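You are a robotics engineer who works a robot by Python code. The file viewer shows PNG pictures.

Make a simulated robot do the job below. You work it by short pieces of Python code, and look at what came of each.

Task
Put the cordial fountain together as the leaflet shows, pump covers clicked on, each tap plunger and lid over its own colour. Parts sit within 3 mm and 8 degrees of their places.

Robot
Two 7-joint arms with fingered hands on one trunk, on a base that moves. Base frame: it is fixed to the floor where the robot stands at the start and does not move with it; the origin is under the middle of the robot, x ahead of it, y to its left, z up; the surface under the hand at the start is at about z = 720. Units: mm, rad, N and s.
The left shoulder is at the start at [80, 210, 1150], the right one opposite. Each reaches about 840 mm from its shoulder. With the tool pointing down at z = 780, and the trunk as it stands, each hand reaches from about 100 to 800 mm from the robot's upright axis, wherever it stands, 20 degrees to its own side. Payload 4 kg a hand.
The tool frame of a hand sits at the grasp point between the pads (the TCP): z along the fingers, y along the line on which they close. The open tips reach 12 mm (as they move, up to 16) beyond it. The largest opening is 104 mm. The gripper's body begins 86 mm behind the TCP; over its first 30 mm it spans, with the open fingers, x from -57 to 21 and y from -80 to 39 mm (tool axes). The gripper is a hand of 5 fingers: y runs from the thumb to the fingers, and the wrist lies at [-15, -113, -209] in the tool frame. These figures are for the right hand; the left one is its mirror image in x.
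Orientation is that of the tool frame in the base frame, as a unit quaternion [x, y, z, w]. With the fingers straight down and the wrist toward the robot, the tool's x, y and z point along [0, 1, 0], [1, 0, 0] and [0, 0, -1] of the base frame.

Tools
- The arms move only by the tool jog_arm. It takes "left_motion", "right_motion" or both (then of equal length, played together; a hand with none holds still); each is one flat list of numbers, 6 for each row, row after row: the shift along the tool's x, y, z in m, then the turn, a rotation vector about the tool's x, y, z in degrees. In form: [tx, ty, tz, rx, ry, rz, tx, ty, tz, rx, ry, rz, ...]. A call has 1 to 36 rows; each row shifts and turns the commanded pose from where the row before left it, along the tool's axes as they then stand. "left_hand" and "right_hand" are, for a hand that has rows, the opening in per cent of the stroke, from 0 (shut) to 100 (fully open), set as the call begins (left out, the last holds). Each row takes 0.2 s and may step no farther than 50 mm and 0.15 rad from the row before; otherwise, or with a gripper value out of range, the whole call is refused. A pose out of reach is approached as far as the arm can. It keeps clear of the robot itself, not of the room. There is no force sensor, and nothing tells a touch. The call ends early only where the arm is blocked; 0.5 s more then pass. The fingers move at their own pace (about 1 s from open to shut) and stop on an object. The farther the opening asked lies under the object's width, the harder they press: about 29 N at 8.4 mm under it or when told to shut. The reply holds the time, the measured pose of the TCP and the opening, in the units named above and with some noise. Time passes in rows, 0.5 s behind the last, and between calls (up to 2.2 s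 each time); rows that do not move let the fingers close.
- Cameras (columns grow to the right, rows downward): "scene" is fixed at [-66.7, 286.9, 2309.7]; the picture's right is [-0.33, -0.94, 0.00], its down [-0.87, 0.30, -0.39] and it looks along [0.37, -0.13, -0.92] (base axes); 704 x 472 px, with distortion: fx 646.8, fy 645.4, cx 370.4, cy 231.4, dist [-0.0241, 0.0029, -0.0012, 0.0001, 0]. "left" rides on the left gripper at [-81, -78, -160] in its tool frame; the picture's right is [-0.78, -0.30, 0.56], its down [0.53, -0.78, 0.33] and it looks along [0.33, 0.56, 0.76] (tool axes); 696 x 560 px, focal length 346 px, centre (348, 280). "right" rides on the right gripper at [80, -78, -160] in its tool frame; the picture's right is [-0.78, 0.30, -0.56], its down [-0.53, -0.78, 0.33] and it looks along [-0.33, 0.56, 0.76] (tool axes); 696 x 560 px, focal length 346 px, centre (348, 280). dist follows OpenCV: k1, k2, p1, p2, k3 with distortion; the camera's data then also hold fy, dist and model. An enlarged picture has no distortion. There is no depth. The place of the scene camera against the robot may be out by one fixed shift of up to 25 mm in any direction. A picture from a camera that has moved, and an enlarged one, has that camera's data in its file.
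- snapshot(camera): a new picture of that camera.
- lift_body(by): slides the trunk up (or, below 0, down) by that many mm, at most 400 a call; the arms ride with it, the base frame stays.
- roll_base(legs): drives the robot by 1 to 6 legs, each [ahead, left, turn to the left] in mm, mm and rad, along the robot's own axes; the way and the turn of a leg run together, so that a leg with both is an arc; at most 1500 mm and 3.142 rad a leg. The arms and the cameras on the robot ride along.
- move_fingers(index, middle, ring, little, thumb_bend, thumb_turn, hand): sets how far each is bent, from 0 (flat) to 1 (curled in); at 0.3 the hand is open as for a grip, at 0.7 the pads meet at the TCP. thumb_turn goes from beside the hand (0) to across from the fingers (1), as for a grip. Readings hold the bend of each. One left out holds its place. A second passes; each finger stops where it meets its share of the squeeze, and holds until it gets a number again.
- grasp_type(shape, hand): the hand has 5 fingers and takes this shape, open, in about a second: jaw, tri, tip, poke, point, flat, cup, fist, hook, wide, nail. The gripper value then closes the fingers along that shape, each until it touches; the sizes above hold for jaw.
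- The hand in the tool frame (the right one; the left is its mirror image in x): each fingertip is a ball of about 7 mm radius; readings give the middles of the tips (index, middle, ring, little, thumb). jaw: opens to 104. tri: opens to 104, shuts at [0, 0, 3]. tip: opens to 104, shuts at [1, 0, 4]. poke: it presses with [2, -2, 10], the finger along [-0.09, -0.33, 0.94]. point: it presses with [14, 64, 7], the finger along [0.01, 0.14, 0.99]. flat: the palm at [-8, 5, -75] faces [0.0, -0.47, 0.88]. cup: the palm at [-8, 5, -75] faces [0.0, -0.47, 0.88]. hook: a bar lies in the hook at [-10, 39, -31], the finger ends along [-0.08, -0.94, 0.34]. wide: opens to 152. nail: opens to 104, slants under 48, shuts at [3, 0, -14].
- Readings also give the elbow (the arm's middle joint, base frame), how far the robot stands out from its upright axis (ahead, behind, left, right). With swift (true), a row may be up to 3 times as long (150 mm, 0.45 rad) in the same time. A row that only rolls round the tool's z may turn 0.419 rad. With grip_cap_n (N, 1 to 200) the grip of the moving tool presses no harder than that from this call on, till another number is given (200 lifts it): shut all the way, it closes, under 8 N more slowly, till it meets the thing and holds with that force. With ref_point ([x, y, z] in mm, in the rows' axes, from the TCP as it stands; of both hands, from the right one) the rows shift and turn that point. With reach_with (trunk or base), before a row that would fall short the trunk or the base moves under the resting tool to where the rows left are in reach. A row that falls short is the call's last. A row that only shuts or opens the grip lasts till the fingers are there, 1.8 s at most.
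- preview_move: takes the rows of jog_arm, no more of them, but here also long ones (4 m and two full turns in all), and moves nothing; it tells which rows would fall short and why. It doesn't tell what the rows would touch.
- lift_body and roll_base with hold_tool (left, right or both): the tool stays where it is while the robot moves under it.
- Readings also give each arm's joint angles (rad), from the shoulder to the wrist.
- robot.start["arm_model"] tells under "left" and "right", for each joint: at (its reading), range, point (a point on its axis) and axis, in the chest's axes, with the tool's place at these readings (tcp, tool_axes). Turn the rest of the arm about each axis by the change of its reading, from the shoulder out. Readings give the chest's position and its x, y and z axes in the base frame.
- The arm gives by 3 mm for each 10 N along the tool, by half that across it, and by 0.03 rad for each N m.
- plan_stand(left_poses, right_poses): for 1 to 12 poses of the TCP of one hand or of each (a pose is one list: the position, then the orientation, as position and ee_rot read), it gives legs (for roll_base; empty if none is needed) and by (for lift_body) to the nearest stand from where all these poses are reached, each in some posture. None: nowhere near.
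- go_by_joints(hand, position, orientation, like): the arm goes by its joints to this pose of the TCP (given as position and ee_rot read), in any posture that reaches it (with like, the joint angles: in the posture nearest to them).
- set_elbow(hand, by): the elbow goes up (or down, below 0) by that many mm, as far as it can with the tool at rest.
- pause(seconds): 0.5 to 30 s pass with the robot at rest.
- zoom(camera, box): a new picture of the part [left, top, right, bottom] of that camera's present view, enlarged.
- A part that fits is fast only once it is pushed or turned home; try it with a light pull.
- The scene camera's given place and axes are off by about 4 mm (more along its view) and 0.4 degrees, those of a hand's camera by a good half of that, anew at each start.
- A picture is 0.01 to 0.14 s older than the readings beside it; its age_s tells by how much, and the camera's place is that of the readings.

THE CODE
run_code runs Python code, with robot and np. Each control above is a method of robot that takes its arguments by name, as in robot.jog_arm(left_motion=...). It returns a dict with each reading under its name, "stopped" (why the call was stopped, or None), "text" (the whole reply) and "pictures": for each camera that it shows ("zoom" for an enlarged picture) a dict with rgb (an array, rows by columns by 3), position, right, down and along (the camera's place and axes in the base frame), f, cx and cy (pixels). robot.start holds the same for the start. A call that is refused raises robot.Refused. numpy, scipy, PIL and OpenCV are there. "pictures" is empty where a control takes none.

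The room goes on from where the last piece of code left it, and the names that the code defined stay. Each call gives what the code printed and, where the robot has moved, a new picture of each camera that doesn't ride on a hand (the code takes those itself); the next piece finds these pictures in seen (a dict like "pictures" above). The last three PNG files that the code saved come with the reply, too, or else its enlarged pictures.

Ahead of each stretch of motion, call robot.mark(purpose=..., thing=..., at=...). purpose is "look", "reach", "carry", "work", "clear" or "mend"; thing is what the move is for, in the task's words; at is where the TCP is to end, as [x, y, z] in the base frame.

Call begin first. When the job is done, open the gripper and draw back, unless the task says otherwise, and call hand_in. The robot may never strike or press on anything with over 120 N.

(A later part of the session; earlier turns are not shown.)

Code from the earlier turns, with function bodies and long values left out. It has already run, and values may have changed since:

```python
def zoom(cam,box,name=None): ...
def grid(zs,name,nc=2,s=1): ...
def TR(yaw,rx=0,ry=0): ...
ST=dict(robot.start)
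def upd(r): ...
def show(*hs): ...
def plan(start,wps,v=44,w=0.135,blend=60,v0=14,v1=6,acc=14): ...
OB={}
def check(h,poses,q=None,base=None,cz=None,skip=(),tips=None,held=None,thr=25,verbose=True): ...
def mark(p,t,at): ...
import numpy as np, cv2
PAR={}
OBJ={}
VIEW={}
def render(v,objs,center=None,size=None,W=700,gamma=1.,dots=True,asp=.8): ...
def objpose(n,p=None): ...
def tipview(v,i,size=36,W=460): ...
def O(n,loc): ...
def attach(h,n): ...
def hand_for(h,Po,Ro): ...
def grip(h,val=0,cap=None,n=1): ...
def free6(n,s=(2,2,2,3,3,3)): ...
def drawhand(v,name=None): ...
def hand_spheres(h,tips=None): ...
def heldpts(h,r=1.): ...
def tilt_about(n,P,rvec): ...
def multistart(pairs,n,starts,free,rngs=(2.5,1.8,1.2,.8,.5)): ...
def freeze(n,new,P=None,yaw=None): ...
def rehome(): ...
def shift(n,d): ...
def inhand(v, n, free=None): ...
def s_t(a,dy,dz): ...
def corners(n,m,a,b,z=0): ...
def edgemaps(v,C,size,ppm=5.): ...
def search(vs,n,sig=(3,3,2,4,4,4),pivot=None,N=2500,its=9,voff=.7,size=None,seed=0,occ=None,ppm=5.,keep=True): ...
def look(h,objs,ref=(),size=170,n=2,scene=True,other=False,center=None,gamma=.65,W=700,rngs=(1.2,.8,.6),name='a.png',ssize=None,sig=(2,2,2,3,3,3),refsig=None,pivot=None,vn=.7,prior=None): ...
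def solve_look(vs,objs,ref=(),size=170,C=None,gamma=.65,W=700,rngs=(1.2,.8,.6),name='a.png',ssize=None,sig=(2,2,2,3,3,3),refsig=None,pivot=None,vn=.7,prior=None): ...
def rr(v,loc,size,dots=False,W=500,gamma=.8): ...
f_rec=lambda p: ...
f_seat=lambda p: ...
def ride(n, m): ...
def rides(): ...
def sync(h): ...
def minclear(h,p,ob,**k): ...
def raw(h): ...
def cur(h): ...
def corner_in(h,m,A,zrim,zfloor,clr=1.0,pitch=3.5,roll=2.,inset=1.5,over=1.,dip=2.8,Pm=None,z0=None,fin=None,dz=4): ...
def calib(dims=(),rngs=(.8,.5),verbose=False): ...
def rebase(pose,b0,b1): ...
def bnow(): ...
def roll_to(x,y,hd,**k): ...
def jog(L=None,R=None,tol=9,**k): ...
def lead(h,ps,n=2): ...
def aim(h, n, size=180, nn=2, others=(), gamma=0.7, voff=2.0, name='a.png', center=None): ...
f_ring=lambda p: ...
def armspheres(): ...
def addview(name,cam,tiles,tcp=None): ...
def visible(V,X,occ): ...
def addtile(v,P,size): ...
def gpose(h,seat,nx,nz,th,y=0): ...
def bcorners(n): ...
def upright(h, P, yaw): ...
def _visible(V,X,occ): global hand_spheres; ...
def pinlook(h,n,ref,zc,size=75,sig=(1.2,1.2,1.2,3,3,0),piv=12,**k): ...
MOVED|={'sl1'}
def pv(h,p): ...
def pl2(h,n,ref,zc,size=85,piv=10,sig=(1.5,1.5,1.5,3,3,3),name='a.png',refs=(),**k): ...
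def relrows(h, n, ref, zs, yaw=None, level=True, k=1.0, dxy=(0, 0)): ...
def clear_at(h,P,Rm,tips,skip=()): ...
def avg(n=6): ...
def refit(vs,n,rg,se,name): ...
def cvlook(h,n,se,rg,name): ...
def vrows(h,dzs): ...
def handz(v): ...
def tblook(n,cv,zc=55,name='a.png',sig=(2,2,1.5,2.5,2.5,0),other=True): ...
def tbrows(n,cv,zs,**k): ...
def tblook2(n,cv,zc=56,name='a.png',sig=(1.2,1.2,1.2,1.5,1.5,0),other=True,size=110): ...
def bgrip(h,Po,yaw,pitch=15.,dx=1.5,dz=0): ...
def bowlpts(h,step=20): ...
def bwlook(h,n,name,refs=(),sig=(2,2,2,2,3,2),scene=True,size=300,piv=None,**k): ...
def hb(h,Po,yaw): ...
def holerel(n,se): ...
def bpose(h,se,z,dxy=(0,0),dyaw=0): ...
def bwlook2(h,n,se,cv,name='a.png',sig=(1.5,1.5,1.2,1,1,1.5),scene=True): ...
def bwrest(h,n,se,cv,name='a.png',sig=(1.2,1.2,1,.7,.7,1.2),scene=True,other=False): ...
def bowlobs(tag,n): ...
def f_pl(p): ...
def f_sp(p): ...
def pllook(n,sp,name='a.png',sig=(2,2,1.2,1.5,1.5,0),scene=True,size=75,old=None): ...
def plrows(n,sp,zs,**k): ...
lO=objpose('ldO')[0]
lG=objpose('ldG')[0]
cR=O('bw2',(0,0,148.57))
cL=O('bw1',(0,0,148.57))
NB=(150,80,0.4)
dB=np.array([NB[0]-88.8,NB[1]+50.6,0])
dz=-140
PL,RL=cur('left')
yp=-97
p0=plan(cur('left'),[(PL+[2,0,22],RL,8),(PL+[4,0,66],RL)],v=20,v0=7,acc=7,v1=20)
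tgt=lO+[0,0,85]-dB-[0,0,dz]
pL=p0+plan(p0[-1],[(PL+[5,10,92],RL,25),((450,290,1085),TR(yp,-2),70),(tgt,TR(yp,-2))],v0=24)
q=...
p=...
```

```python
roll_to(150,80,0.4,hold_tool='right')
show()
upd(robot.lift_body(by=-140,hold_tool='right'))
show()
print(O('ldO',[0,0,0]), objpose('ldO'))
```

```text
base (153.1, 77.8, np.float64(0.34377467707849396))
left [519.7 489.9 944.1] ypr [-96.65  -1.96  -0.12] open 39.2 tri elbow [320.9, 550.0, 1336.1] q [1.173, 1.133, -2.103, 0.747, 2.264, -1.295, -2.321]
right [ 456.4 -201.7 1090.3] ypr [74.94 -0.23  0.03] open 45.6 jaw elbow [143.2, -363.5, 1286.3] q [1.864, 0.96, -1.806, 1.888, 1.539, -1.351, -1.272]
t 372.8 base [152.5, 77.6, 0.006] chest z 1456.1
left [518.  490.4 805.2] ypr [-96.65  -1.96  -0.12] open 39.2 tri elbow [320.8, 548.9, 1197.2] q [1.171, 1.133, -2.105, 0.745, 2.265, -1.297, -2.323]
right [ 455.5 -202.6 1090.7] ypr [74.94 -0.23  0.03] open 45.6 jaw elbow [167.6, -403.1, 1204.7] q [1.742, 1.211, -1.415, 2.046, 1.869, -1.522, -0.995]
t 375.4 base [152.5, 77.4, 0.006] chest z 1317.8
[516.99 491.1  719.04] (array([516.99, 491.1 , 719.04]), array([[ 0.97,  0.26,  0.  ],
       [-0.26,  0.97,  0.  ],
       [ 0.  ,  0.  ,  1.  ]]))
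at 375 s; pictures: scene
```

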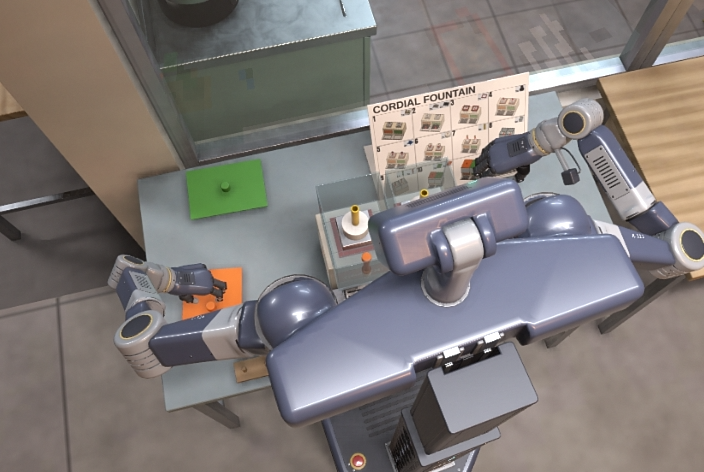

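```python
off,v=aim('left','ldO',size=300,nn=2)
print(off, objpose('ldO'))
s=robot.snapshot(camera='left')
from PIL import Image
Image.fromarray(s['pictures']['left']['rgb']).save('b.png')
```

```text
search ldO score 0.86 [-0.85 -1.47  0.56  0.    0.    0.  ]
L140_/ldO:257/257 0.12
L140_.0=0.81(-0.03±0.31)  L140_.1=1.58(+0.12±0.33)  L140_.2=-0.51(+0.05±0.24)  L140_.3=0.00(+0.00±0.08)  L140_.4=-0.04(-0.04±0.06)  L140_.5=-0.09(-0.09±0.04)
[ 0.81  1.58 -0.51] (array([516.99, 491.1 , 719.04]), array([[ 0.97,  0.26,  0.  ],
       [-0.26,  0.97,  0.  ],
       [ 0.  ,  0.  ,  1.  ]]))
at 375 s; pictures: a.png, b.png
```

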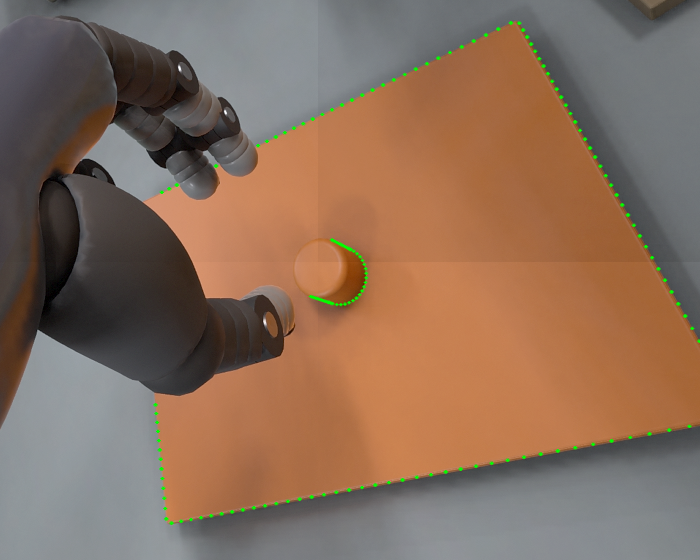

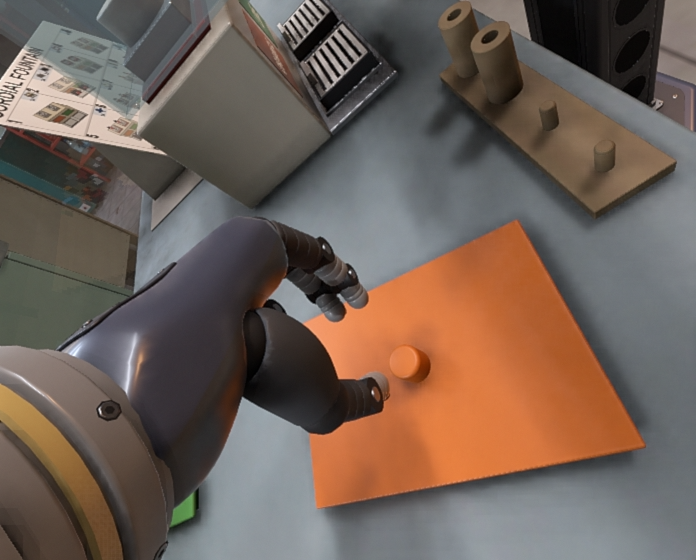

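```python
P,R=cur('left')
print(ST.keys())
print({k:v for k,v in ST['left'].items()} if 'left' in ST else '')
print(OBJ['ldO'] if 'OBJ' in globals() else '')
```

```text
dict_keys(['stopped', 'text', 'time', 'left_position', 'left_ee_rot', 'left_opening', 'left_shape', 'left_bend', 'left_fingertips', 'left_joint angles', 'left_elbow', 'right_position', 'right_ee_rot', 'right_opening', 'right_shape', 'right_bend', 'right_fingertips', 'right_joint angles', 'right_elbow', 'trunk travel left (down, up)', 'robot x, y, heading', 'stands out', 'chest position', 'chest axes', 'pictures', 'arm_model', "right joints allow a turn about the tool's z of", "left joints allow a turn about the tool's z of", 'left hand out of reach, approached as far as the arm can'])

{'f': <function f_lid at 0x7f6db95074c0>, 'type': 'LD', 'step': 4.0}
at 375 s; pictures: none, as the robot has not moved
```

```python
print(np.round(ST['left_fingertips'],1), ST['left_bend'])
P,R=cur('left')
Rg=TR(-97,-2,0) 
print(np.round(Rg,3), np.round(R,3))
lO=O('ldO',[0,0,0])
Pg=lO+np.array([0,0,25.5])-Rg[:,1]*2-off
print(Pg)
p=plan((P,R),[(Pg,Rg)],v=30,v0=10,v1=5)
for q in p: print(np.round(q[0],1))
check('left',p,skip=('lidO',))
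pv('left',p)
```

```text
[[ -8.4  26.6   3.3]
 [  9.3  27.    4. ]
 [ 23.9  -7.  -56.3]
 [ 35.   -8.  -62.2]
 [ -0.4 -27.2   2.6]] [0.55, 0.55, 0.95, 0.96, 0.55, 1.0]
[[ 0.99 -0.12 -0.  ]
 [-0.12 -0.99 -0.04]
 [ 0.    0.04 -1.  ]] [[ 0.99 -0.12 -0.01]
 [-0.12 -0.99 -0.03]
 [-0.    0.03 -1.  ]]
[516.42 491.5  744.99]
[517.8 490.5 797.7]
[517.3 490.9 779.8]
[516.8 491.2 760.3]
[516.5 491.4 748.7]
[516.4 491.5 745. ]
left 5 rows; ik err 0.0 q_end [ 1.    0.97 -2.05  0.37  2.3  -1.34 -2.51] elbow [ 349.  509. 1154.] near {'hand/table': (15.1, 4, 51)}
at 375 s; pictures: scene
```

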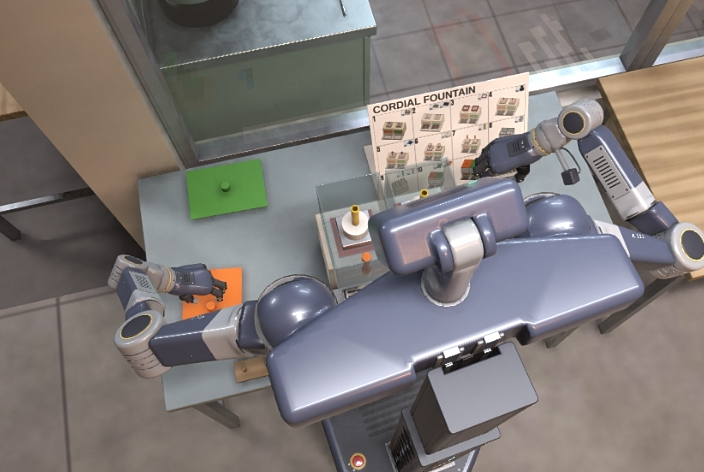

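```python
mark('reach','orange lid',Pg)
jog(L=p,tol=9)
show()
off2,v=aim('left','ldO',size=240,nn=2)
P,R=cur('left')
kn=lO+np.array([0,0,21.])
print('knob in tool', np.round(R.T@(kn-(P+off2)),1), off2)
```

```text
left at [516.8 490.5 744.7] err [ 0.38 -1.   -0.29] rot err [-0.06  0.12  0.23] open 39.5
left [516.8 490.5 744.7] ypr [-96.92  -2.03  -0.04] open 39.5 tri elbow [344.9, 512.1, 1151.2] q [1.019, 0.962, -2.023, 0.401, 2.255, -1.337, -2.487]
right [ 455.5 -203.  1090.2] ypr [74.94 -0.34  0.05] open 45.6 jaw elbow [167.6, -403.1, 1204.7] q [1.742, 1.21, -1.417, 2.046, 1.868, -1.52, -0.995]
t 376.7 base [152.5, 77.4, 0.006] chest z 1317.9
search ldO score 0.79 [-0.22  0.42 -0.85  0.    0.    0.  ]
L141_/ldO:209/209 0.08
L141_.0=0.19(-0.03±0.24)  L141_.1=-0.44(-0.01±0.27)  L141_.2=0.83(-0.01±0.24)  L141_.3=0.01(+0.01±0.08)  L141_.4=-0.03(-0.03±0.06)  L141_.5=-0.05(-0.05±0.04)
knob in tool [-0.1 -1.2  5.5] [ 0.19 -0.44  0.83]
at 377 s; pictures: scene, a.png
```

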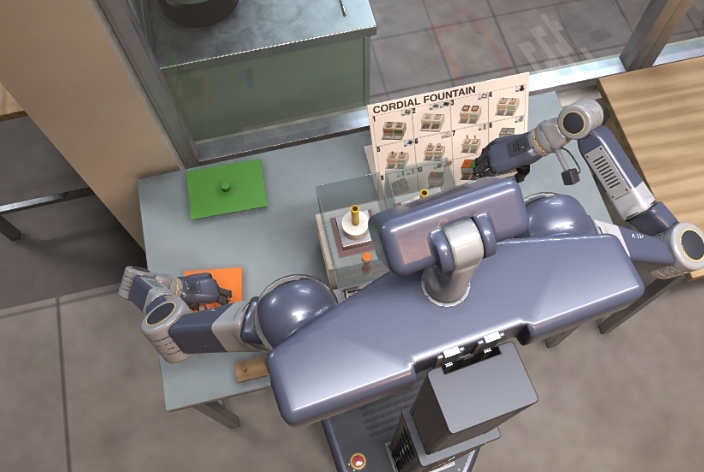

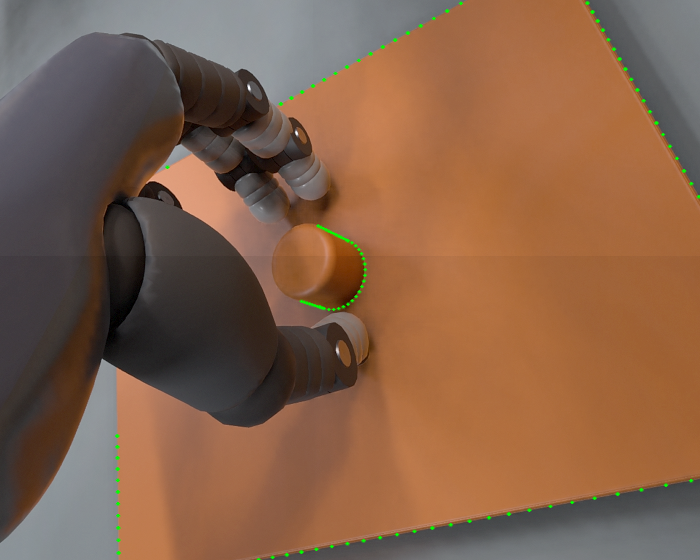

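```python
mark('reach','orange lid',Pg)
grip('left',0,cap=14)
show()
print(np.round(ST['left_fingertips'],1))
MOVED.add('ldO') if isinstance(MOVED,set) else MOVED.append('ldO')
r=look('left',['ldO'],size=260,n=2,scene=False)
print(objpose('ldO'))
```

```text
left open 15.1 tips [[-9.8, 12.0, 3.9], [8.8, 12.0, 3.6], [23.9, -7.0, -56.3], [35.0, -8.0, -62.2], [-0.3, -19.9, 2.0]] at [517.3 490.7 744.6]
left [517.3 490.7 744.6] ypr [-96.92  -2.03  -0.04] open 15.1 tri elbow [346.2, 512.2, 1149.5] q [1.014, 0.963, -2.023, 0.398, 2.251, -1.339, -2.491]
right [ 455.7 -202.2 1089.3] ypr [74.94 -0.34  0.05] open 45.6 jaw elbow [167.6, -403.1, 1204.7] q [1.742, 1.21, -1.419, 2.046, 1.868, -1.52, -0.995]
t 378.2 base [152.5, 77.4, 0.006] chest z 1317.8
[[ -9.8  12.    3.9]
 [  8.8  12.    3.6]
 [ 23.9  -7.  -56.3]
 [ 35.   -8.  -62.2]
 [ -0.3 -19.9   2. ]]
search ldO score 0.86 [-0.24  0.22  0.26 -0.21  0.21 -0.04]
L142_/ldO:215/218 0.07
ldO.x=516.75(-0.00±0.06)  ldO.y=491.29(-0.03±0.06)  ldO.z=0.20(-0.07±0.14)  ldO.rx=-0.43(-0.22±0.24)  ldO.ry=0.11(-0.09±0.12)  ldO.yaw=-15.13(+0.02±0.04)
(array([516.75, 491.29, 719.24]), array([[ 0.97,  0.26,  0.  ],
       [-0.26,  0.97,  0.01],
       [ 0.  , -0.01,  1.  ]]))
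at 378 s; pictures: scene, a.png
```

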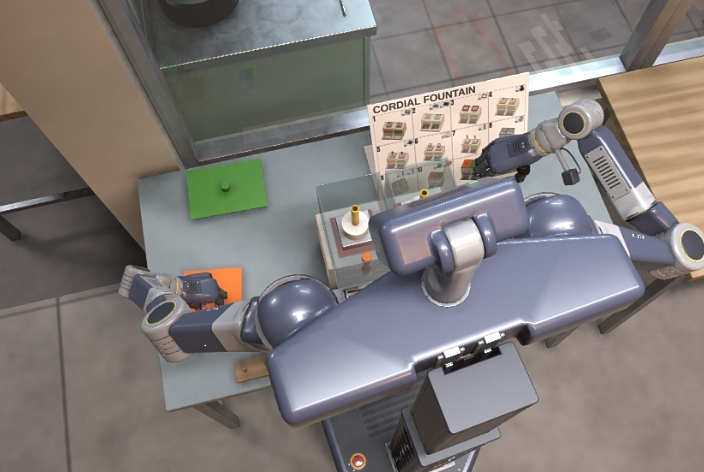

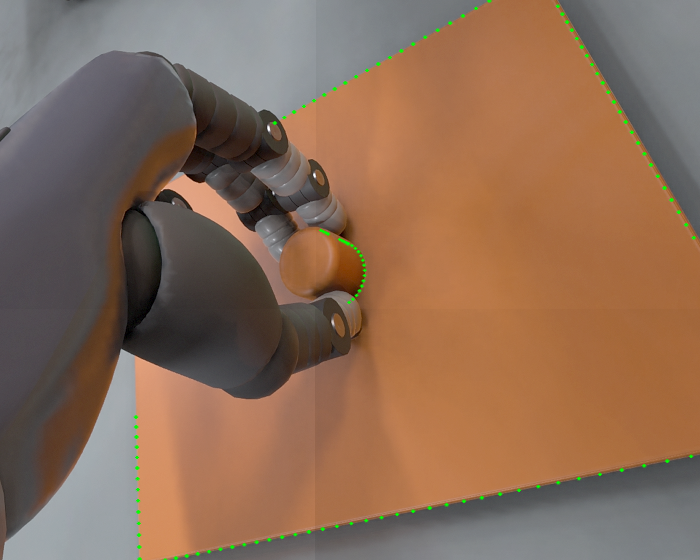

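```python
attach('left','ldO')
OB.pop('lidO',None)
P,R=cur('left')
print(objpose('bw1'), cL)
Pb,Rb=objpose('bw1')
ybw=np.degrees(np.arctan2(Rb[1,0],Rb[0,0])); print(ybw)
Ph,Rh=hb('left',np.array([cL[0],cL[1],cL[2]+20]),-5.3)
print(Ph, np.round(Rh,3))
Rm=TR(-92,-2,0)
wps=[(P+np.array([0,0,40]),R,20),(np.array([512,461,1040.]),Rm,110),(np.array([500,290,1092.]),Rh,100),(Ph+np.array([0,25,6]),Rh,30),(Ph,Rh)]
p=plan((P,R),wps,v=40,v0=6,v1=5,acc=9)
for q in p: print(np.round(q[0],1))
check('left',p,held=heldpts('left'),thr=40)
pv('left',p)
```

```text
(array([497.25, 103.05, 886.33]), array([[ 1.  ,  0.09,  0.  ],
       [-0.09,  1.  ,  0.  ],
       [-0.  , -0.  ,  1.  ]])) [ 497.88  103.09 1034.9 ]
-5.393051562866544
[ 498.51  102.41 1080.26] [[ 1.    0.05  0.  ]
 [ 0.05 -1.   -0.03]
 [ 0.    0.03 -1.  ]]
[517.3 490.7 750.6]
[517.3 490.7 765.4]
[517.1 489.8 789.2]
[516.5 486.4 821.7]
[515.7 481.8 861.1]
[514.9 477.2 900.5]
[514.1 472.6 939.9]
[513.1 465.7 978.9]
[ 511.5  449.2 1014.7]
[ 509.4  422.  1043.2]
[ 506.8  387.3 1062. ]
[ 504.2  349.4 1073.5]
[ 502.1  310.7 1082. ]
[ 500.6  271.5 1087.3]
[ 499.6  231.9 1089.4]
[ 499.1  193.5 1088.6]
[ 498.8  161.8 1087.5]
[ 498.6  136.7 1086.5]
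[ 498.5  118.6 1084.1]
[ 498.5  107.2 1081.4]
[ 498.5  102.4 1080.3]
left 21 rows; ik err 0.1 q_end [ 0.66  1.96 -1.98  2.01  2.25 -0.45 -0.68] elbow [ 433.  471. 1438.] near {'hand/table': (21.2, 0, 23), 'held/table': (15.8, 0, 50), 'held/bLf': (29.2, 20, 100), 'held/bLb': (30.0, 20, 24), 'held/bLl': (29.3, 20, 117), 'held/bLr': (29.2, 20, 100), 'held/bRf': (30.7, 20, 0), 'held/bRb': (32.4, 20, 24), 'held/bRl': (30.7, 20, 0)}
at 378 s; pictures: scene
```

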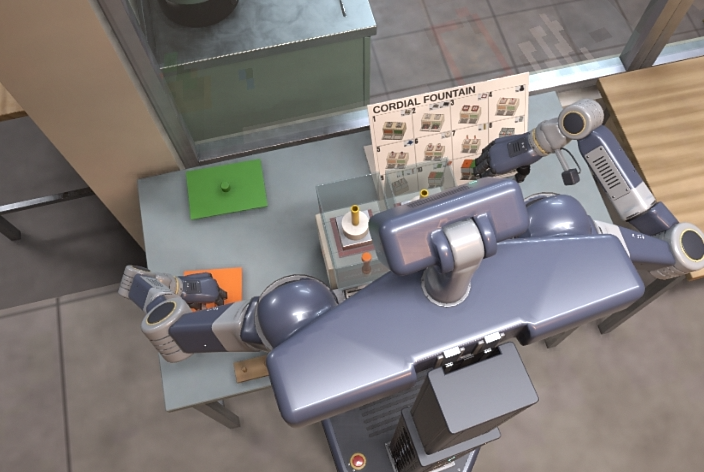

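```python
print(ST['stands out'])
mark('carry','orange lid',Ph)
p1=plan((P,R),[(P+np.array([0,0,40]),R)],v=20,v0=6,v1=8,acc=8)
jog(L=p1)
sync('left')
print('pred',objpose('ldO')[0])
r=look('left',['ldO'],size=280,n=2,scene=False)
print(objpose('ldO')); show()
```

```text
[452.0, 270.0, 588.0, 548.0]
left at [517.4 491.  784.3] err [ 0.1  0.3 -0.3] rot err [0. 0. 0.] open 12.9
pred [516.84 491.6  758.94]
search ldO score 0.92 [-1.35 -1.41  0.13  0.64 -1.09 -1.44]
L143_/ldO:226/228 0.08
ldO.x=515.48(-0.01±0.05)  ldO.y=490.20(+0.01±0.05)  ldO.z=40.03(+0.01±0.14)  ldO.rx=0.23(-0.00±0.24)  ldO.ry=-0.98(-0.02±0.12)  ldO.yaw=-16.69(-0.01±0.04)
(array([515.48, 490.2 , 759.08]), array([[ 0.96,  0.29, -0.02],
       [-0.29,  0.96, -0.  ],
       [ 0.02,  0.01,  1.  ]]))
left [517.4 491.  784.3] ypr [-97.02  -2.    -0.06] open 12.9 tri elbow [323.5, 540.1, 1177.7] q [1.141, 1.082, -2.084, 0.663, 2.244, -1.309, -2.367]
right [ 455.9 -201.8 1089.4] ypr [74.94 -0.23  0.03] open 45.6 jaw elbow [166.8, -406.0, 1203.3] q [1.74, 1.215, -1.41, 2.046, 1.874, -1.524, -0.991]
t 379.5 base [152.5, 77.4, 0.006] chest z 1313.6
at 379 s; pictures: scene, a.png
```

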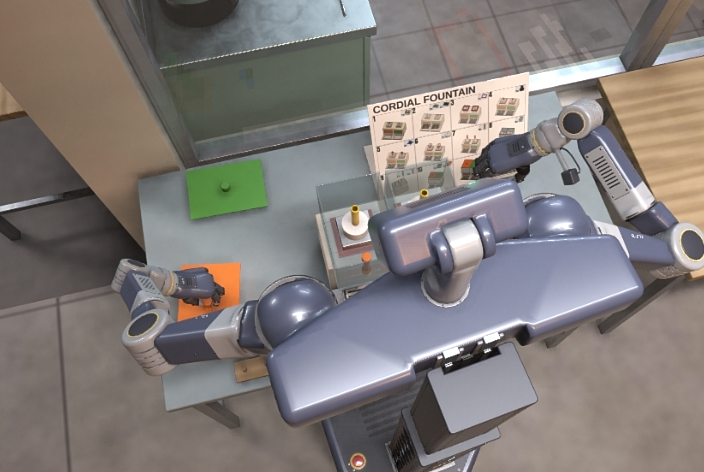

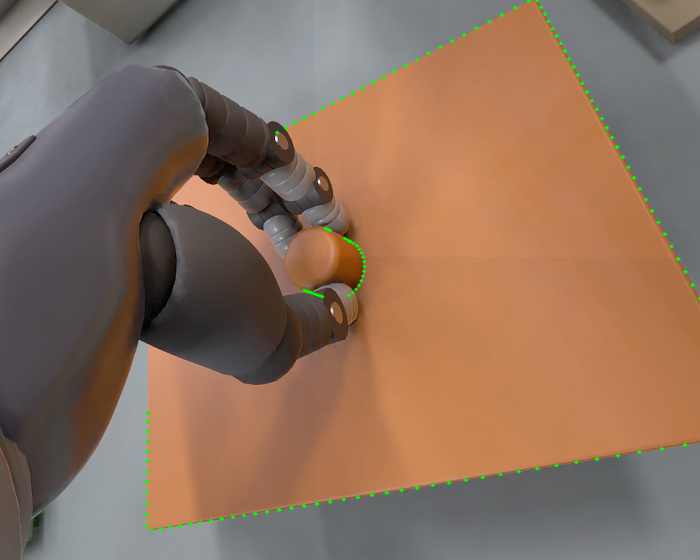

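```python
print(np.round(ST['left_fingertips'],1), ST['left_opening'])
attach('left','ldO')
P,R=cur('left'); Po,Ro=objpose('ldO')
print('knob in tool',np.round(R.T@(Po+Ro@np.array([0,0,22.])-P),1))
for i in range(3):
    s=robot.snapshot(camera='left'); print(s['time'], s.get('left_opening'), s.get('left_fingertips'))
z=zoom('left',[290,250,450,400],'z.png')
```

```text
[[-10.1  12.1   4.7]
 [  8.1  11.9   4.1]
 [ 24.4  -5.8 -65.4]
 [ 37.3  -6.5 -70.1]
 [ -0.2 -18.1   3. ]] 12.9
knob in tool [-2.2  1.   3.3]
Traceback (most recent call last):
  File "code206", line 6, in <module>
    s=robot.snapshot(camera='left'); print(s['time'], s.get('left_opening'), s.get('left_fingertips'))
                                           ~^^^^^^^^
KeyError: 'time'
at 379 s; pictures: none, as the robot has not moved
```

```python
z=zoom('left',[290,270,450,420],'z.png')
```

```text
at 379 s; pictures: z.png
```

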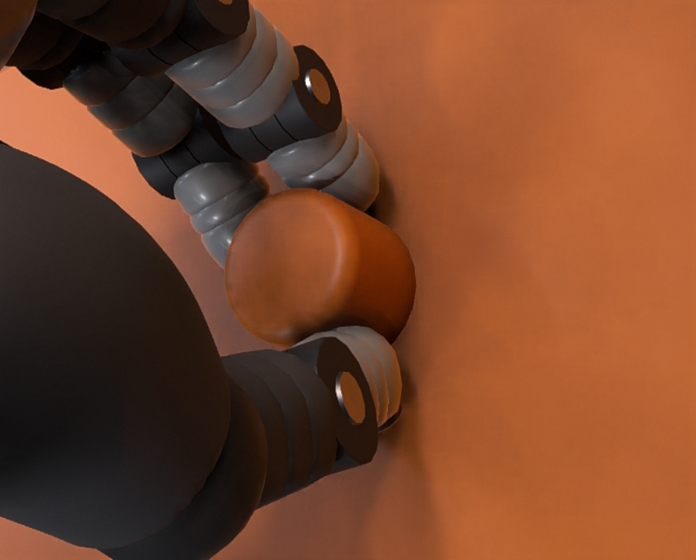

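```python
P,R=cur('left')
Ph,Rh=hb('left',np.array([cL[0],cL[1],cL[2]+16]),-5.3)
Rm=TR(-91,-2,0)
wps=[(np.array([512,461,1040.]),Rm,110),(np.array([500,290,1092.]),Rh,100),(Ph+np.array([0,25,8]),Rh,30),(Ph,Rh)]
p=plan((P,R),wps,v=40,v0=10,v1=5,acc=9)
check('left',p,held=heldpts('left'),thr=40)
pv('left',p)
mark('carry','orange lid',Ph)
jog(L=p,tol=10)
sync('left'); show(); print(np.round(ST['left_fingertips'],1))
a=robot.snapshot(camera='left')['pictures']['left']['rgb']; b=robot.snapshot(camera='right')['pictures']['right']['rgb']
Image.fromarray(np.hstack([a,b])).save('b.png')
```

```text
left 20 rows; ik err 0.1 q_end [ 0.66  1.97 -2.    2.01  2.32 -0.42 -0.72] elbow [ 432.  471. 1438.] near {'held/bLf': (25.2, 19, 100), 'held/bLl': (25.3, 19, 50), 'held/bLb': (26.0, 19, 24), 'hand/bLl': (39.1, 15, 51), 'held/bRf': (27.0, 19, 0), 'held/bRl': (27.0, 19, 0), 'held/bLr': (25.2, 19, 100), 'held/bRb': (28.7, 19, 24)}
left at [ 499.5  101.  1074.4] err [-0.51 -3.44 -1.69] rot err [-0.01 -0.23 -0.13] open 12.7
left [ 499.5  101.  1074.4] ypr [-85.65  -2.36  -0.93] open 12.7 tri elbow [432.3, 505.6, 1368.6] q [0.744, 1.728, -1.829, 2.018, 1.899, -0.621, -0.435]
right [ 456.2 -202.3 1089.6] ypr [74.94 -0.34  0.05] open 45.6 jaw elbow [166.2, -403.2, 1204.8] q [1.742, 1.208, -1.417, 2.044, 1.866, -1.52, -0.995]
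t 384.0 base [152.5, 77.4, 0.006] chest z 1316.7
[[-10.1  12.1   4.7]
 [  8.   10.9   4. ]
 [ 24.9  -4.1 -65. ]
 [ 37.2  -4.3 -71.4]
 [ -2.5 -18.1   3.2]]
at 384 s; pictures: scene, b.png
```

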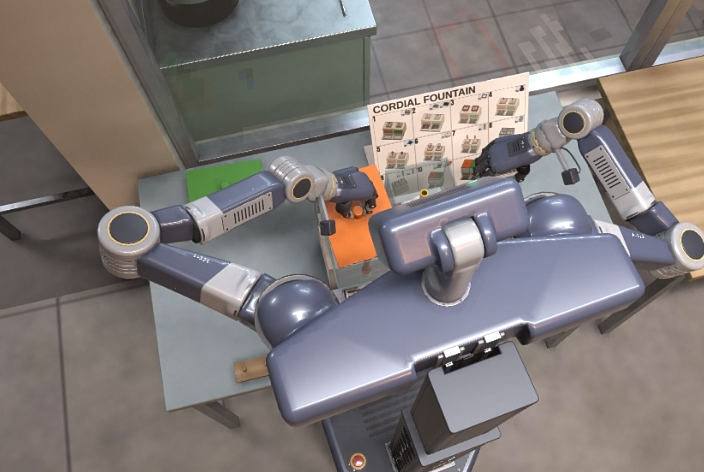

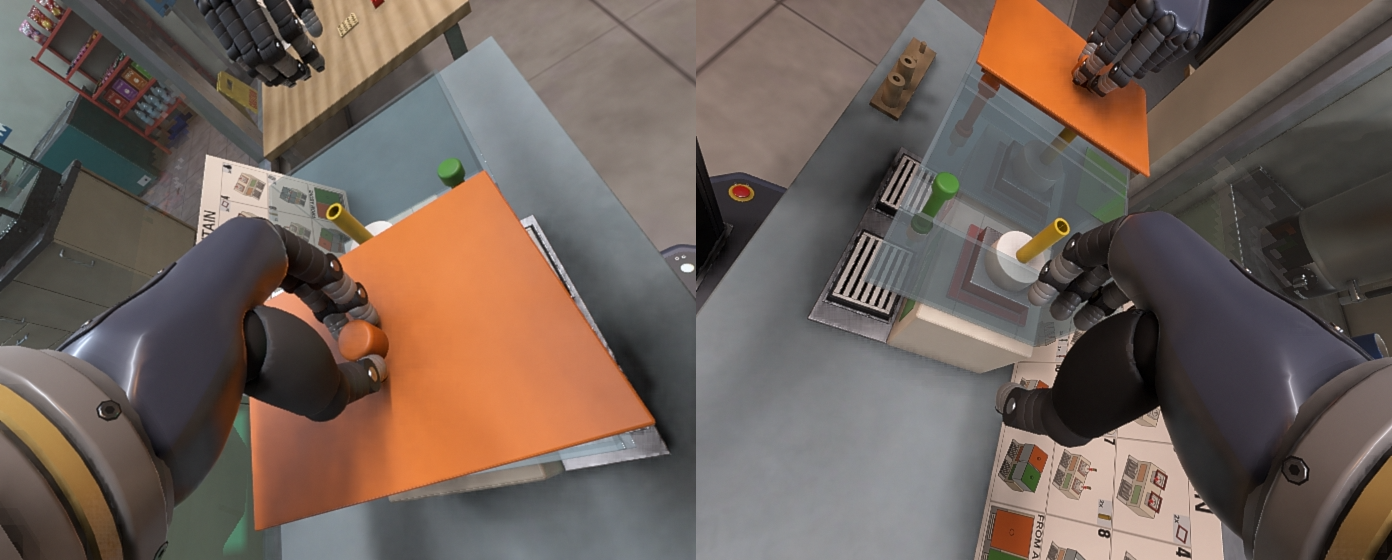

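```python
r=look('left',['ldO'],size=300,n=2,scene=False,sig=(4,4,3,4,4,10))
print(objpose('ldO'))
```

```text
search ldO score 0.87 [-0.02  2.69 -0.13  0.41 -0.21  4.49]
L144_/ldO:235/235 0.09
ldO.x=497.37(-0.03±0.05)  ldO.y=102.29(-0.05±0.06)  ldO.z=329.89(-0.14±0.15)  ldO.rx=0.30(-0.13±0.19)  ldO.ry=-0.42(-0.14±0.17)  ldO.yaw=-0.84(+0.01±0.04)
(array([ 497.37,  102.29, 1048.94]), array([[ 1.  ,  0.01, -0.01],
       [-0.01,  1.  , -0.01],
       [ 0.01,  0.01,  1.  ]]))
at 384 s; pictures: a.png
```

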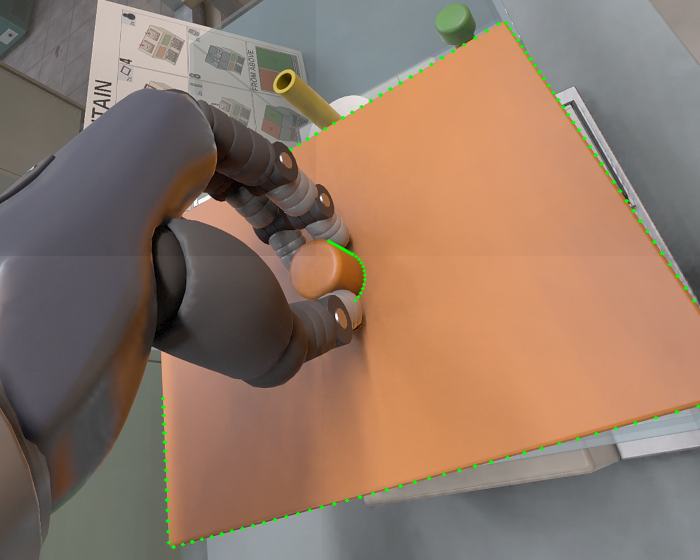

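```python
attach('left','ldO')
print(list(OBJ.keys()))
r=look('left',['ldO'],['bw1','bw2'],size=340,n=2,scene=True,other=True,center=np.array([490,90,1035.]),ssize=330,sig=(1,1,1,1,1,1))
print(objpose('ldO'),objpose('bw1'),objpose('bw2'))
```

```text
['gr2', 'gr1', 'ty2', 'ty1', 'gs1', 'fb', 'gs2', 'bw1', 'bw2', 'ldG', 'ldO', 'cv1', 'cv2', 'im1', 'im2', 'sl1', 'sl2', 'tb1', 'tb2', 'gr2_0', 'gr1_0', 'ty2_0', 'ty1_0', 'gs1_0', 'gs2_0', 'bw1_0', 'bw2_0', 'ldG_0', 'ldO_0', 'cv1_0', 'cv2_0', 'im1_0', 'im2_0', 'sl1_0', 'sl2_0', 'tb1_0', 'tb2_0', 'rcL', 'rgL', 'seL', 'rcR', 'rgR', 'seR', 'ty2_a', 'gr2_a', 'ty2_h', 'gr2_h', 'ty1_b', 'gr1_h', 'gr1_b', 'ty1_h', 'plO', 'plG', 'spR', 'spL']
search bw1 score 0.21 [ 0.    0.    0.    0.    0.    0.   -0.31  1.43  0.08 -0.8   0.46 -0.76]
search bw2 score 0.26 [0.   0.   0.   0.   0.   0.   0.44 0.23 0.74 0.31 0.24 0.28]
search ldO score 0.70 [-0.13  1.71  0.32 -0.05 -0.06 -0.03 -0.22  0.1  -0.23  0.36 -0.2   0.29]
L145_/ldO:242/242 0.10  L145_/bw1:71/506 0.30  L145_/bw2:145/465 0.26  S145_/ldO:45/56 0.21  S145_/bw1:20/96 0.27  S145_/bw2:68/145 0.29  R145_/ldO:214/253 0.31  R145_/bw1:224/592 0.37  R145_/bw2:208/236 0.31
ldO.x=497.32(+0.08±0.08)  ldO.y=104.14(+0.13±0.07)  ldO.z=330.48(+0.26±0.11)  ldO.rx=0.19(-0.06±0.06)  ldO.ry=-0.39(+0.09±0.05)  ldO.yaw=-0.86(+0.02±0.04)  L145_.0=-0.11(-0.02±0.22)  L145_.1=2.04(+0.28±0.16)  L145_.2=0.46(-0.14±0.19)  L145_.3=-0.07(-0.07±0.03)  L145_.4=-0.01(-0.01±0.05)  L145_.5=0.02(+0.02±0.03)  R145_.0=-0.17(-0.04±0.21)  R145_.1=0.53(+0.03±0.28)  R145_.2=-0.93(-0.74±0.28)  R145_.3=0.20(+0.20±0.04)  R145_.4=0.23(+0.23±0.03)  R145_.5=-0.19(-0.19±0.03)
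(array([ 497.32,  104.14, 1049.52]), array([[ 1.  ,  0.01, -0.01],
       [-0.01,  1.  , -0.  ],
       [ 0.01,  0.  ,  1.  ]])) (array([497.25, 103.05, 886.33]), array([[ 1.  ,  0.09,  0.  ],
       [-0.09,  1.  ,  0.  ],
       [-0.  , -0.  ,  1.  ]])) (array([482.03, -54.91, 886.5 ]), array([[ 0.99,  0.1 ,  0.01],
       [-0.1 ,  0.99, -0.  ],
       [-0.01, -0.  ,  1.  ]]))
at 384 s; pictures: none, as the robot has not moved
```

```python
import os
print(os.getcwd(), [(f,os.path.getsize(f)) for f in os.listdir('.') if f.endswith('.png')][:30])
print(type(r), r if not isinstance(r,(list,tuple)) else [type(x) for x in r])
ims=[render(v,['ldO','bw1','bw2'],center=np.array([490,90,1035.]),size=340,W=900,gamma=0.7) for v in ['R145_','L145_']]
print(type(ims[0]))
for im,nm in zip(ims,['r1.png','r2.png']):
    (Image.fromarray(im) if isinstance(im,np.ndarray) else im).save(nm)
```

```text
/workdir/runs/start0 [('leaf.png', 463362), ('a.png', 1437175), ('c.png', 219773), ('z.png', 391073), ('b.png', 968878)]
<class 'list'> [<class 'str'>, <class 'str'>, <class 'str'>]
<class 'dict'>
Traceback (most recent call last):
  File "code211", line 7, in <module>
    (Image.fromarray(im) if isinstance(im,np.ndarray) else im).save(nm)
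    ^^^^^^^^^^^^^^^^^^^^^^^^^^^^^^^^^^^^^^^^^^^^^^^^^^^^^^^^^^^^^^^
AttributeError: 'dict' object has no attribute 'save'
at 384 s; pictures: none, as the robot has not moved
```

```python
grid([ims[0]],'r1.png',nc=1); grid([ims[1]],'r2.png',nc=1)
```

```text
at 384 s; pictures: r1.png, r2.png
```

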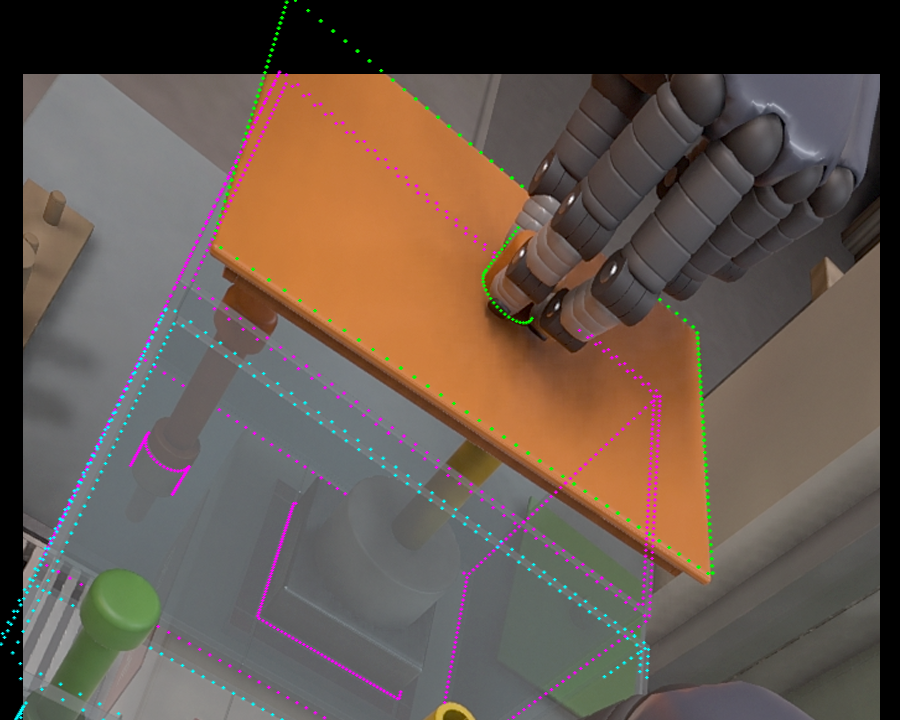

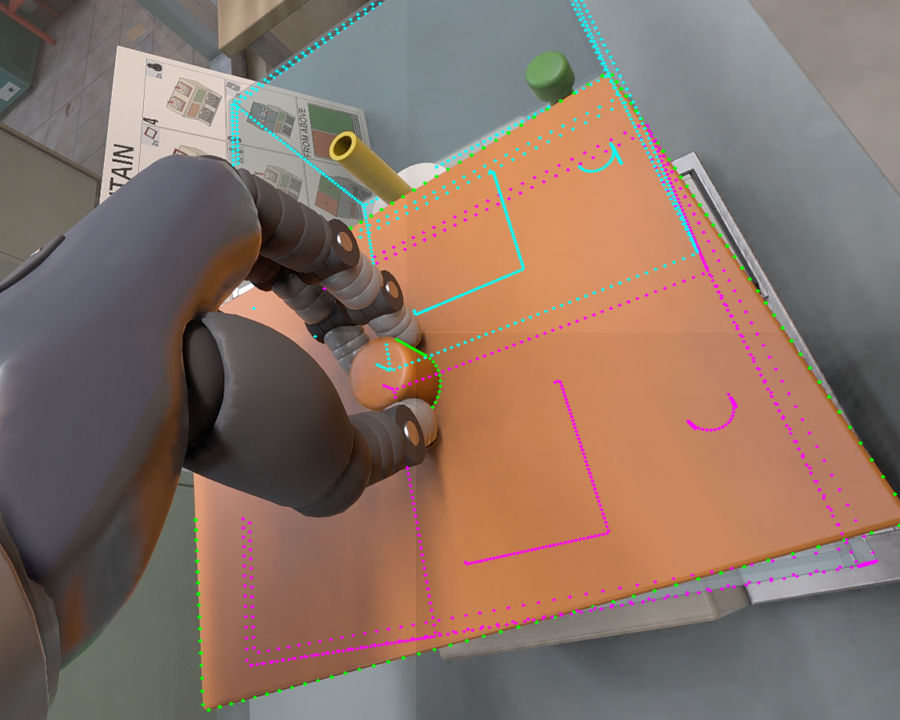

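```python
z1=zoom('right',[265,45,345,110]); z2=zoom('right',[400,130,480,195])
print(z1.keys())
grid([z1,z2],'z.png',nc=2)
```

```text
dict_keys(['position', 'right', 'down', 'along', 'f', 'cx', 'cy', 'age_s', 'rgb'])
at 384 s; pictures: z.png
```

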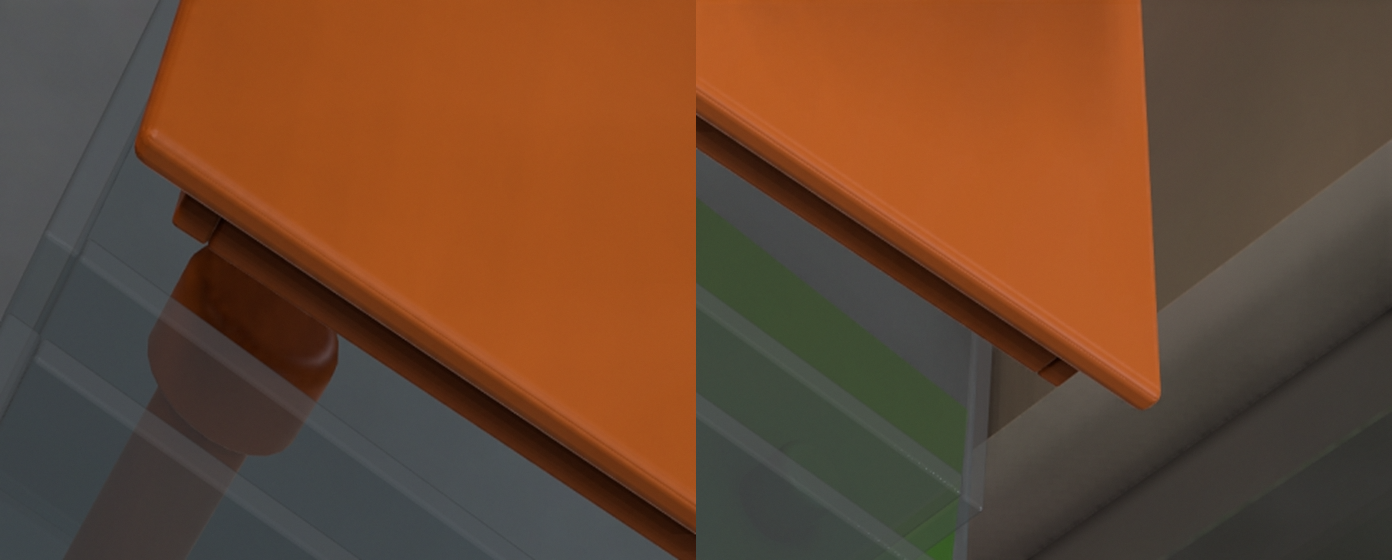

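```python
Po,Ro=objpose('ldO')
def rayz(z,u,v_,zl,Po,Ro,off=np.zeros(3)):
    d=np.array(z['along'])+np.array(z['right'])*(u-z['cx'])/z['f']+np.array(z['down'])*(v_-z['cy'])/z['f']
    o=Ro.T@(np.array(z['position'])+off-Po); d=Ro.T@d
    t=(zl-o[2])/d[2]
    return o+t*d
print(VIEW['R145_'].keys())
def proj(z,X):
    d=X-np.array(z['position']); w=d@np.array(z['along'])
    return np.array([z['cx']+z['f']*(d@np.array(z['right']))/w, z['cy']+z['f']*(d@np.array(z['down']))/w])
for z,nm,pts in [(z1,'front',{'lip':(173,222,0),'platebot':(137,153,7.0),'platetop':(152,134,10.4)}),(z2,'back',{'lip':(362,387,0),'platebot':(450,409,7.0),'platetop':(460,396,10.4)})]:
    for k,(u,v_,zl) in pts.items(): print(nm,k,np.round(rayz(z,u,v_,zl,Po,Ro),2))
Pb,Rb=objpose('bw1')
for z,nm,pts in [(z1,'front',{'rim':(49,230,148.6),'rim_in':(93,241,148.6)}),(z2,'back',{'rim':(284,509,148.6),'rim2':(263,492,148.6)})]:
    for k,(u,v_,zl) in pts.items(): print(nm,k,np.round(rayz(z,u,v_,zl,Pb,Rb),2))
```

```text
dict_keys(['cam', 'tiles', 'pos', 'R', 'tcp', 'name', 'tips', 'hands', 'arms'])
front lip [-99.49 -66.36   0.  ]
front platebot [-105.73  -70.48    7.  ]
front platetop [-105.38  -71.64   10.4 ]
back lip [ 96.64 -67.74   0.  ]
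back platebot [105.33 -71.54   7.  ]
back platetop [103.28 -73.1   10.4 ]
front rim [-104.64  -67.42  148.6 ]
front rim_in [-100.36  -64.49  148.6 ]
back rim [103.1  -68.33 148.6 ]
back rim2 [ 99.11 -67.98 148.6 ]
at 384 s; pictures: none, as the robot has not moved
```

```python
def lidrows(h,n,b,zs,k=1.0,dxy=(0,0),ts=None,dyaw=0):
    # rows that take held lid n from its present pose to over the rim of bowl b
    Pb,Rb=objpose(b); Po,Ro=objpose(n)
    from scipy.spatial.transform import Rotation as Rot
    Rt=Rb@Rot.from_euler('z',dyaw,degrees=True).as_matrix()
    l0=Rb.T@(Po-Pb); dr=Rot.from_matrix(Rt@Ro.T).as_rotvec()
    out=[]
    if ts is None: ts=[1.0]*len(zs)
    for z,t in zip(zs,ts):
        l=np.array([l0[0]+(dxy[0]-l0[0])*t*k,l0[1]+(dxy[1]-l0[1])*t*k,148.6+z])
        out.append(hand_for(h,Pb+Rb@l,Rot.from_rotvec(dr*t).as_matrix()@Ro))
    return out
def lidrel(n,b):
    from scipy.spatial.transform import Rotation as Rot
    Pb,Rb=objpose(b); Po,Ro=objpose(n)
    l=Rb.T@(Po-Pb)-np.array([0,0,148.6]); e=Rot.from_matrix(Rb.T@Ro).as_euler('xyz',degrees=True)
    c=[Rb.T@(Po+Ro@np.array([sx*97.5,sy*68.2,0])-Pb)-np.array([sx*97.5,sy*68.2,148.6]) for sx in(-1,1) for sy in(-1,1)]
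    print(n,'rel',b,np.round(l,2),'rot',np.round(e,2),'corners',np.round(c,1).tolist())
    return l,e
attach('left','ldO')
print(O('bw1',[0,0,148.6]),cL)
lidrel('ldO','bw1')
p=lidrows('left','ldO','bw1',[12,8.5,5.5,3.5],ts=[0.25,0.6,0.9,1.0])
print(cur('left')[0]); 
for q in p: print(np.round(q[0],1))
mark('carry','orange lid',p[-1][0])
jog(L=p)
sync('left'); print(np.round(ST['left_fingertips'],1))
r=look('left',['ldO'],['bw1','bw2'],size=340,n=2,scene=True,other=True,center=np.array([490,90,1035.]),ssize=330,sig=(1.5,1.5,1,1,1,2),name='l1.png')
lidrel('ldO','bw1')
```

```text
[ 497.89  103.09 1034.93] [ 497.88  103.09 1034.9 ]
ldO rel bw1 [-0.72  0.98 14.58] rot [ 0.22 -0.63  4.54] corners [[5.0, -6.5, 13.3], [-5.8, -7.0, 13.8], [4.4, 8.9, 15.4], [-6.4, 8.5, 15.9]]
[ 499.5  101.  1074.4]
[ 499.7  100.7 1071.8]
[ 499.9  100.3 1068.3]
[ 500.1  100.  1065.3]
[ 500.1   99.9 1063.3]
left at [ 501.1  103.6 1064.5] err [0.99 3.73 1.2 ] rot err [-0.09 -0.08  0.2 ] open 11.9
[[-10.1  12.1   4.7]
 [  8.   10.9   4. ]
 [ 24.9  -4.1 -65. ]
 [ 37.2  -4.3 -71.4]
 [ -2.5 -18.1   3.2]]
Traceback (most recent call last):
  File "code215", line 29, in <module>
    r=look('left',['ldO'],['bw1','bw2'],size=340,n=2,scene=True,other=True,center=np.array([490,90,1035.]),ssize=330,sig=(1.5,1.5,1,1,1,2),name='l1.png')
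  File "code34", line 21, in look
    v=f'{cam[0].upper()}{k}_'; view(v,cam,C,size if cam==h else (ssize or size*.8),n if cam==h else 1); vs.append(v)
                               ~~~~^^^^^^^^^^^^^^^^^^^^^^^^^^^^^^^^^^^^^^^^^^^^^^^^^^^^^^^^^^^^^^^^^^^
  File "code17", line 222, in view
    b=np.array([uv[0]-w/2+i*w/n,uv[1]-h/2+j*h/n,uv[0]-w/2+(i+1)*w/n,uv[1]-h/2+(j+1)*h/n])+(np.array([-1,-1,1,1])*w/n*.08 if n>1 else 0)
                ~~^^^
IndexError: invalid index to scalar variable.
at 385 s; pictures: scene
```

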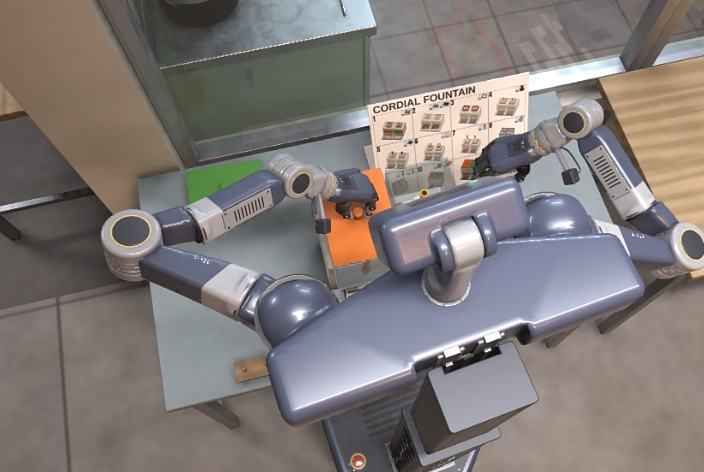

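```python
import linecache,re
found=[]
for k in list(linecache.cache.keys()):
    if k.startswith('code'):
        L=linecache.getlines(k)
        for i,l in enumerate(L):
            if re.match(r'def (proj|rayz|lidrows|lidrel)\(',l): found.append((k,i,l))
print(found)
for k,i,l in found:
    if 'proj' in l:
        L=linecache.getlines(k); j=i+1
        while j<len(L) and L[j].startswith(' '): j+=1
        print(k,''.join(L[i:j]))
```

```text
[('code6', 8, 'def proj(c,P):\n'), ('code214', 1, 'def rayz(z,u,v_,zl,Po,Ro,off=np.zeros(3)):\n'), ('code214', 7, 'def proj(z,X):\n'), ('code215', 0, 'def lidrows(h,n,b,zs,k=1.0,dxy=(0,0),ts=None,dyaw=0):\n'), ('code215', 12, 'def lidrel(n,b):\n')]
code6 def proj(c,P):
    P=np.atleast_2d(np.asarray(P,float)); q=(P-c['position'])@camR(c).T
    x=q[:,0]/q[:,2]; y=q[:,1]/q[:,2]
    if 'dist' in c:
        k1,k2,p1,p2,k3=c['dist']; r2=x*x+y*y; s=1+k1*r2+k2*r2*r2+k3*r2**3
        x,y=x*s+2*p1*x*y+p2*(r2+2*x*x), y*s+p1*(r2+2*y*y)+2*p2*x*y
    return np.stack([c['f']*x+c['cx'],c.get('fy',c['f'])*y+c['cy']],1)

code214 def proj(z,X):
    d=X-np.array(z['position']); w=d@np.array(z['along'])
    return np.array([z['cx']+z['f']*(d@np.array(z['right']))/w, z['cy']+z['f']*(d@np.array(z['down']))/w])
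at 385 s; pictures: none, as the robot has not moved
```

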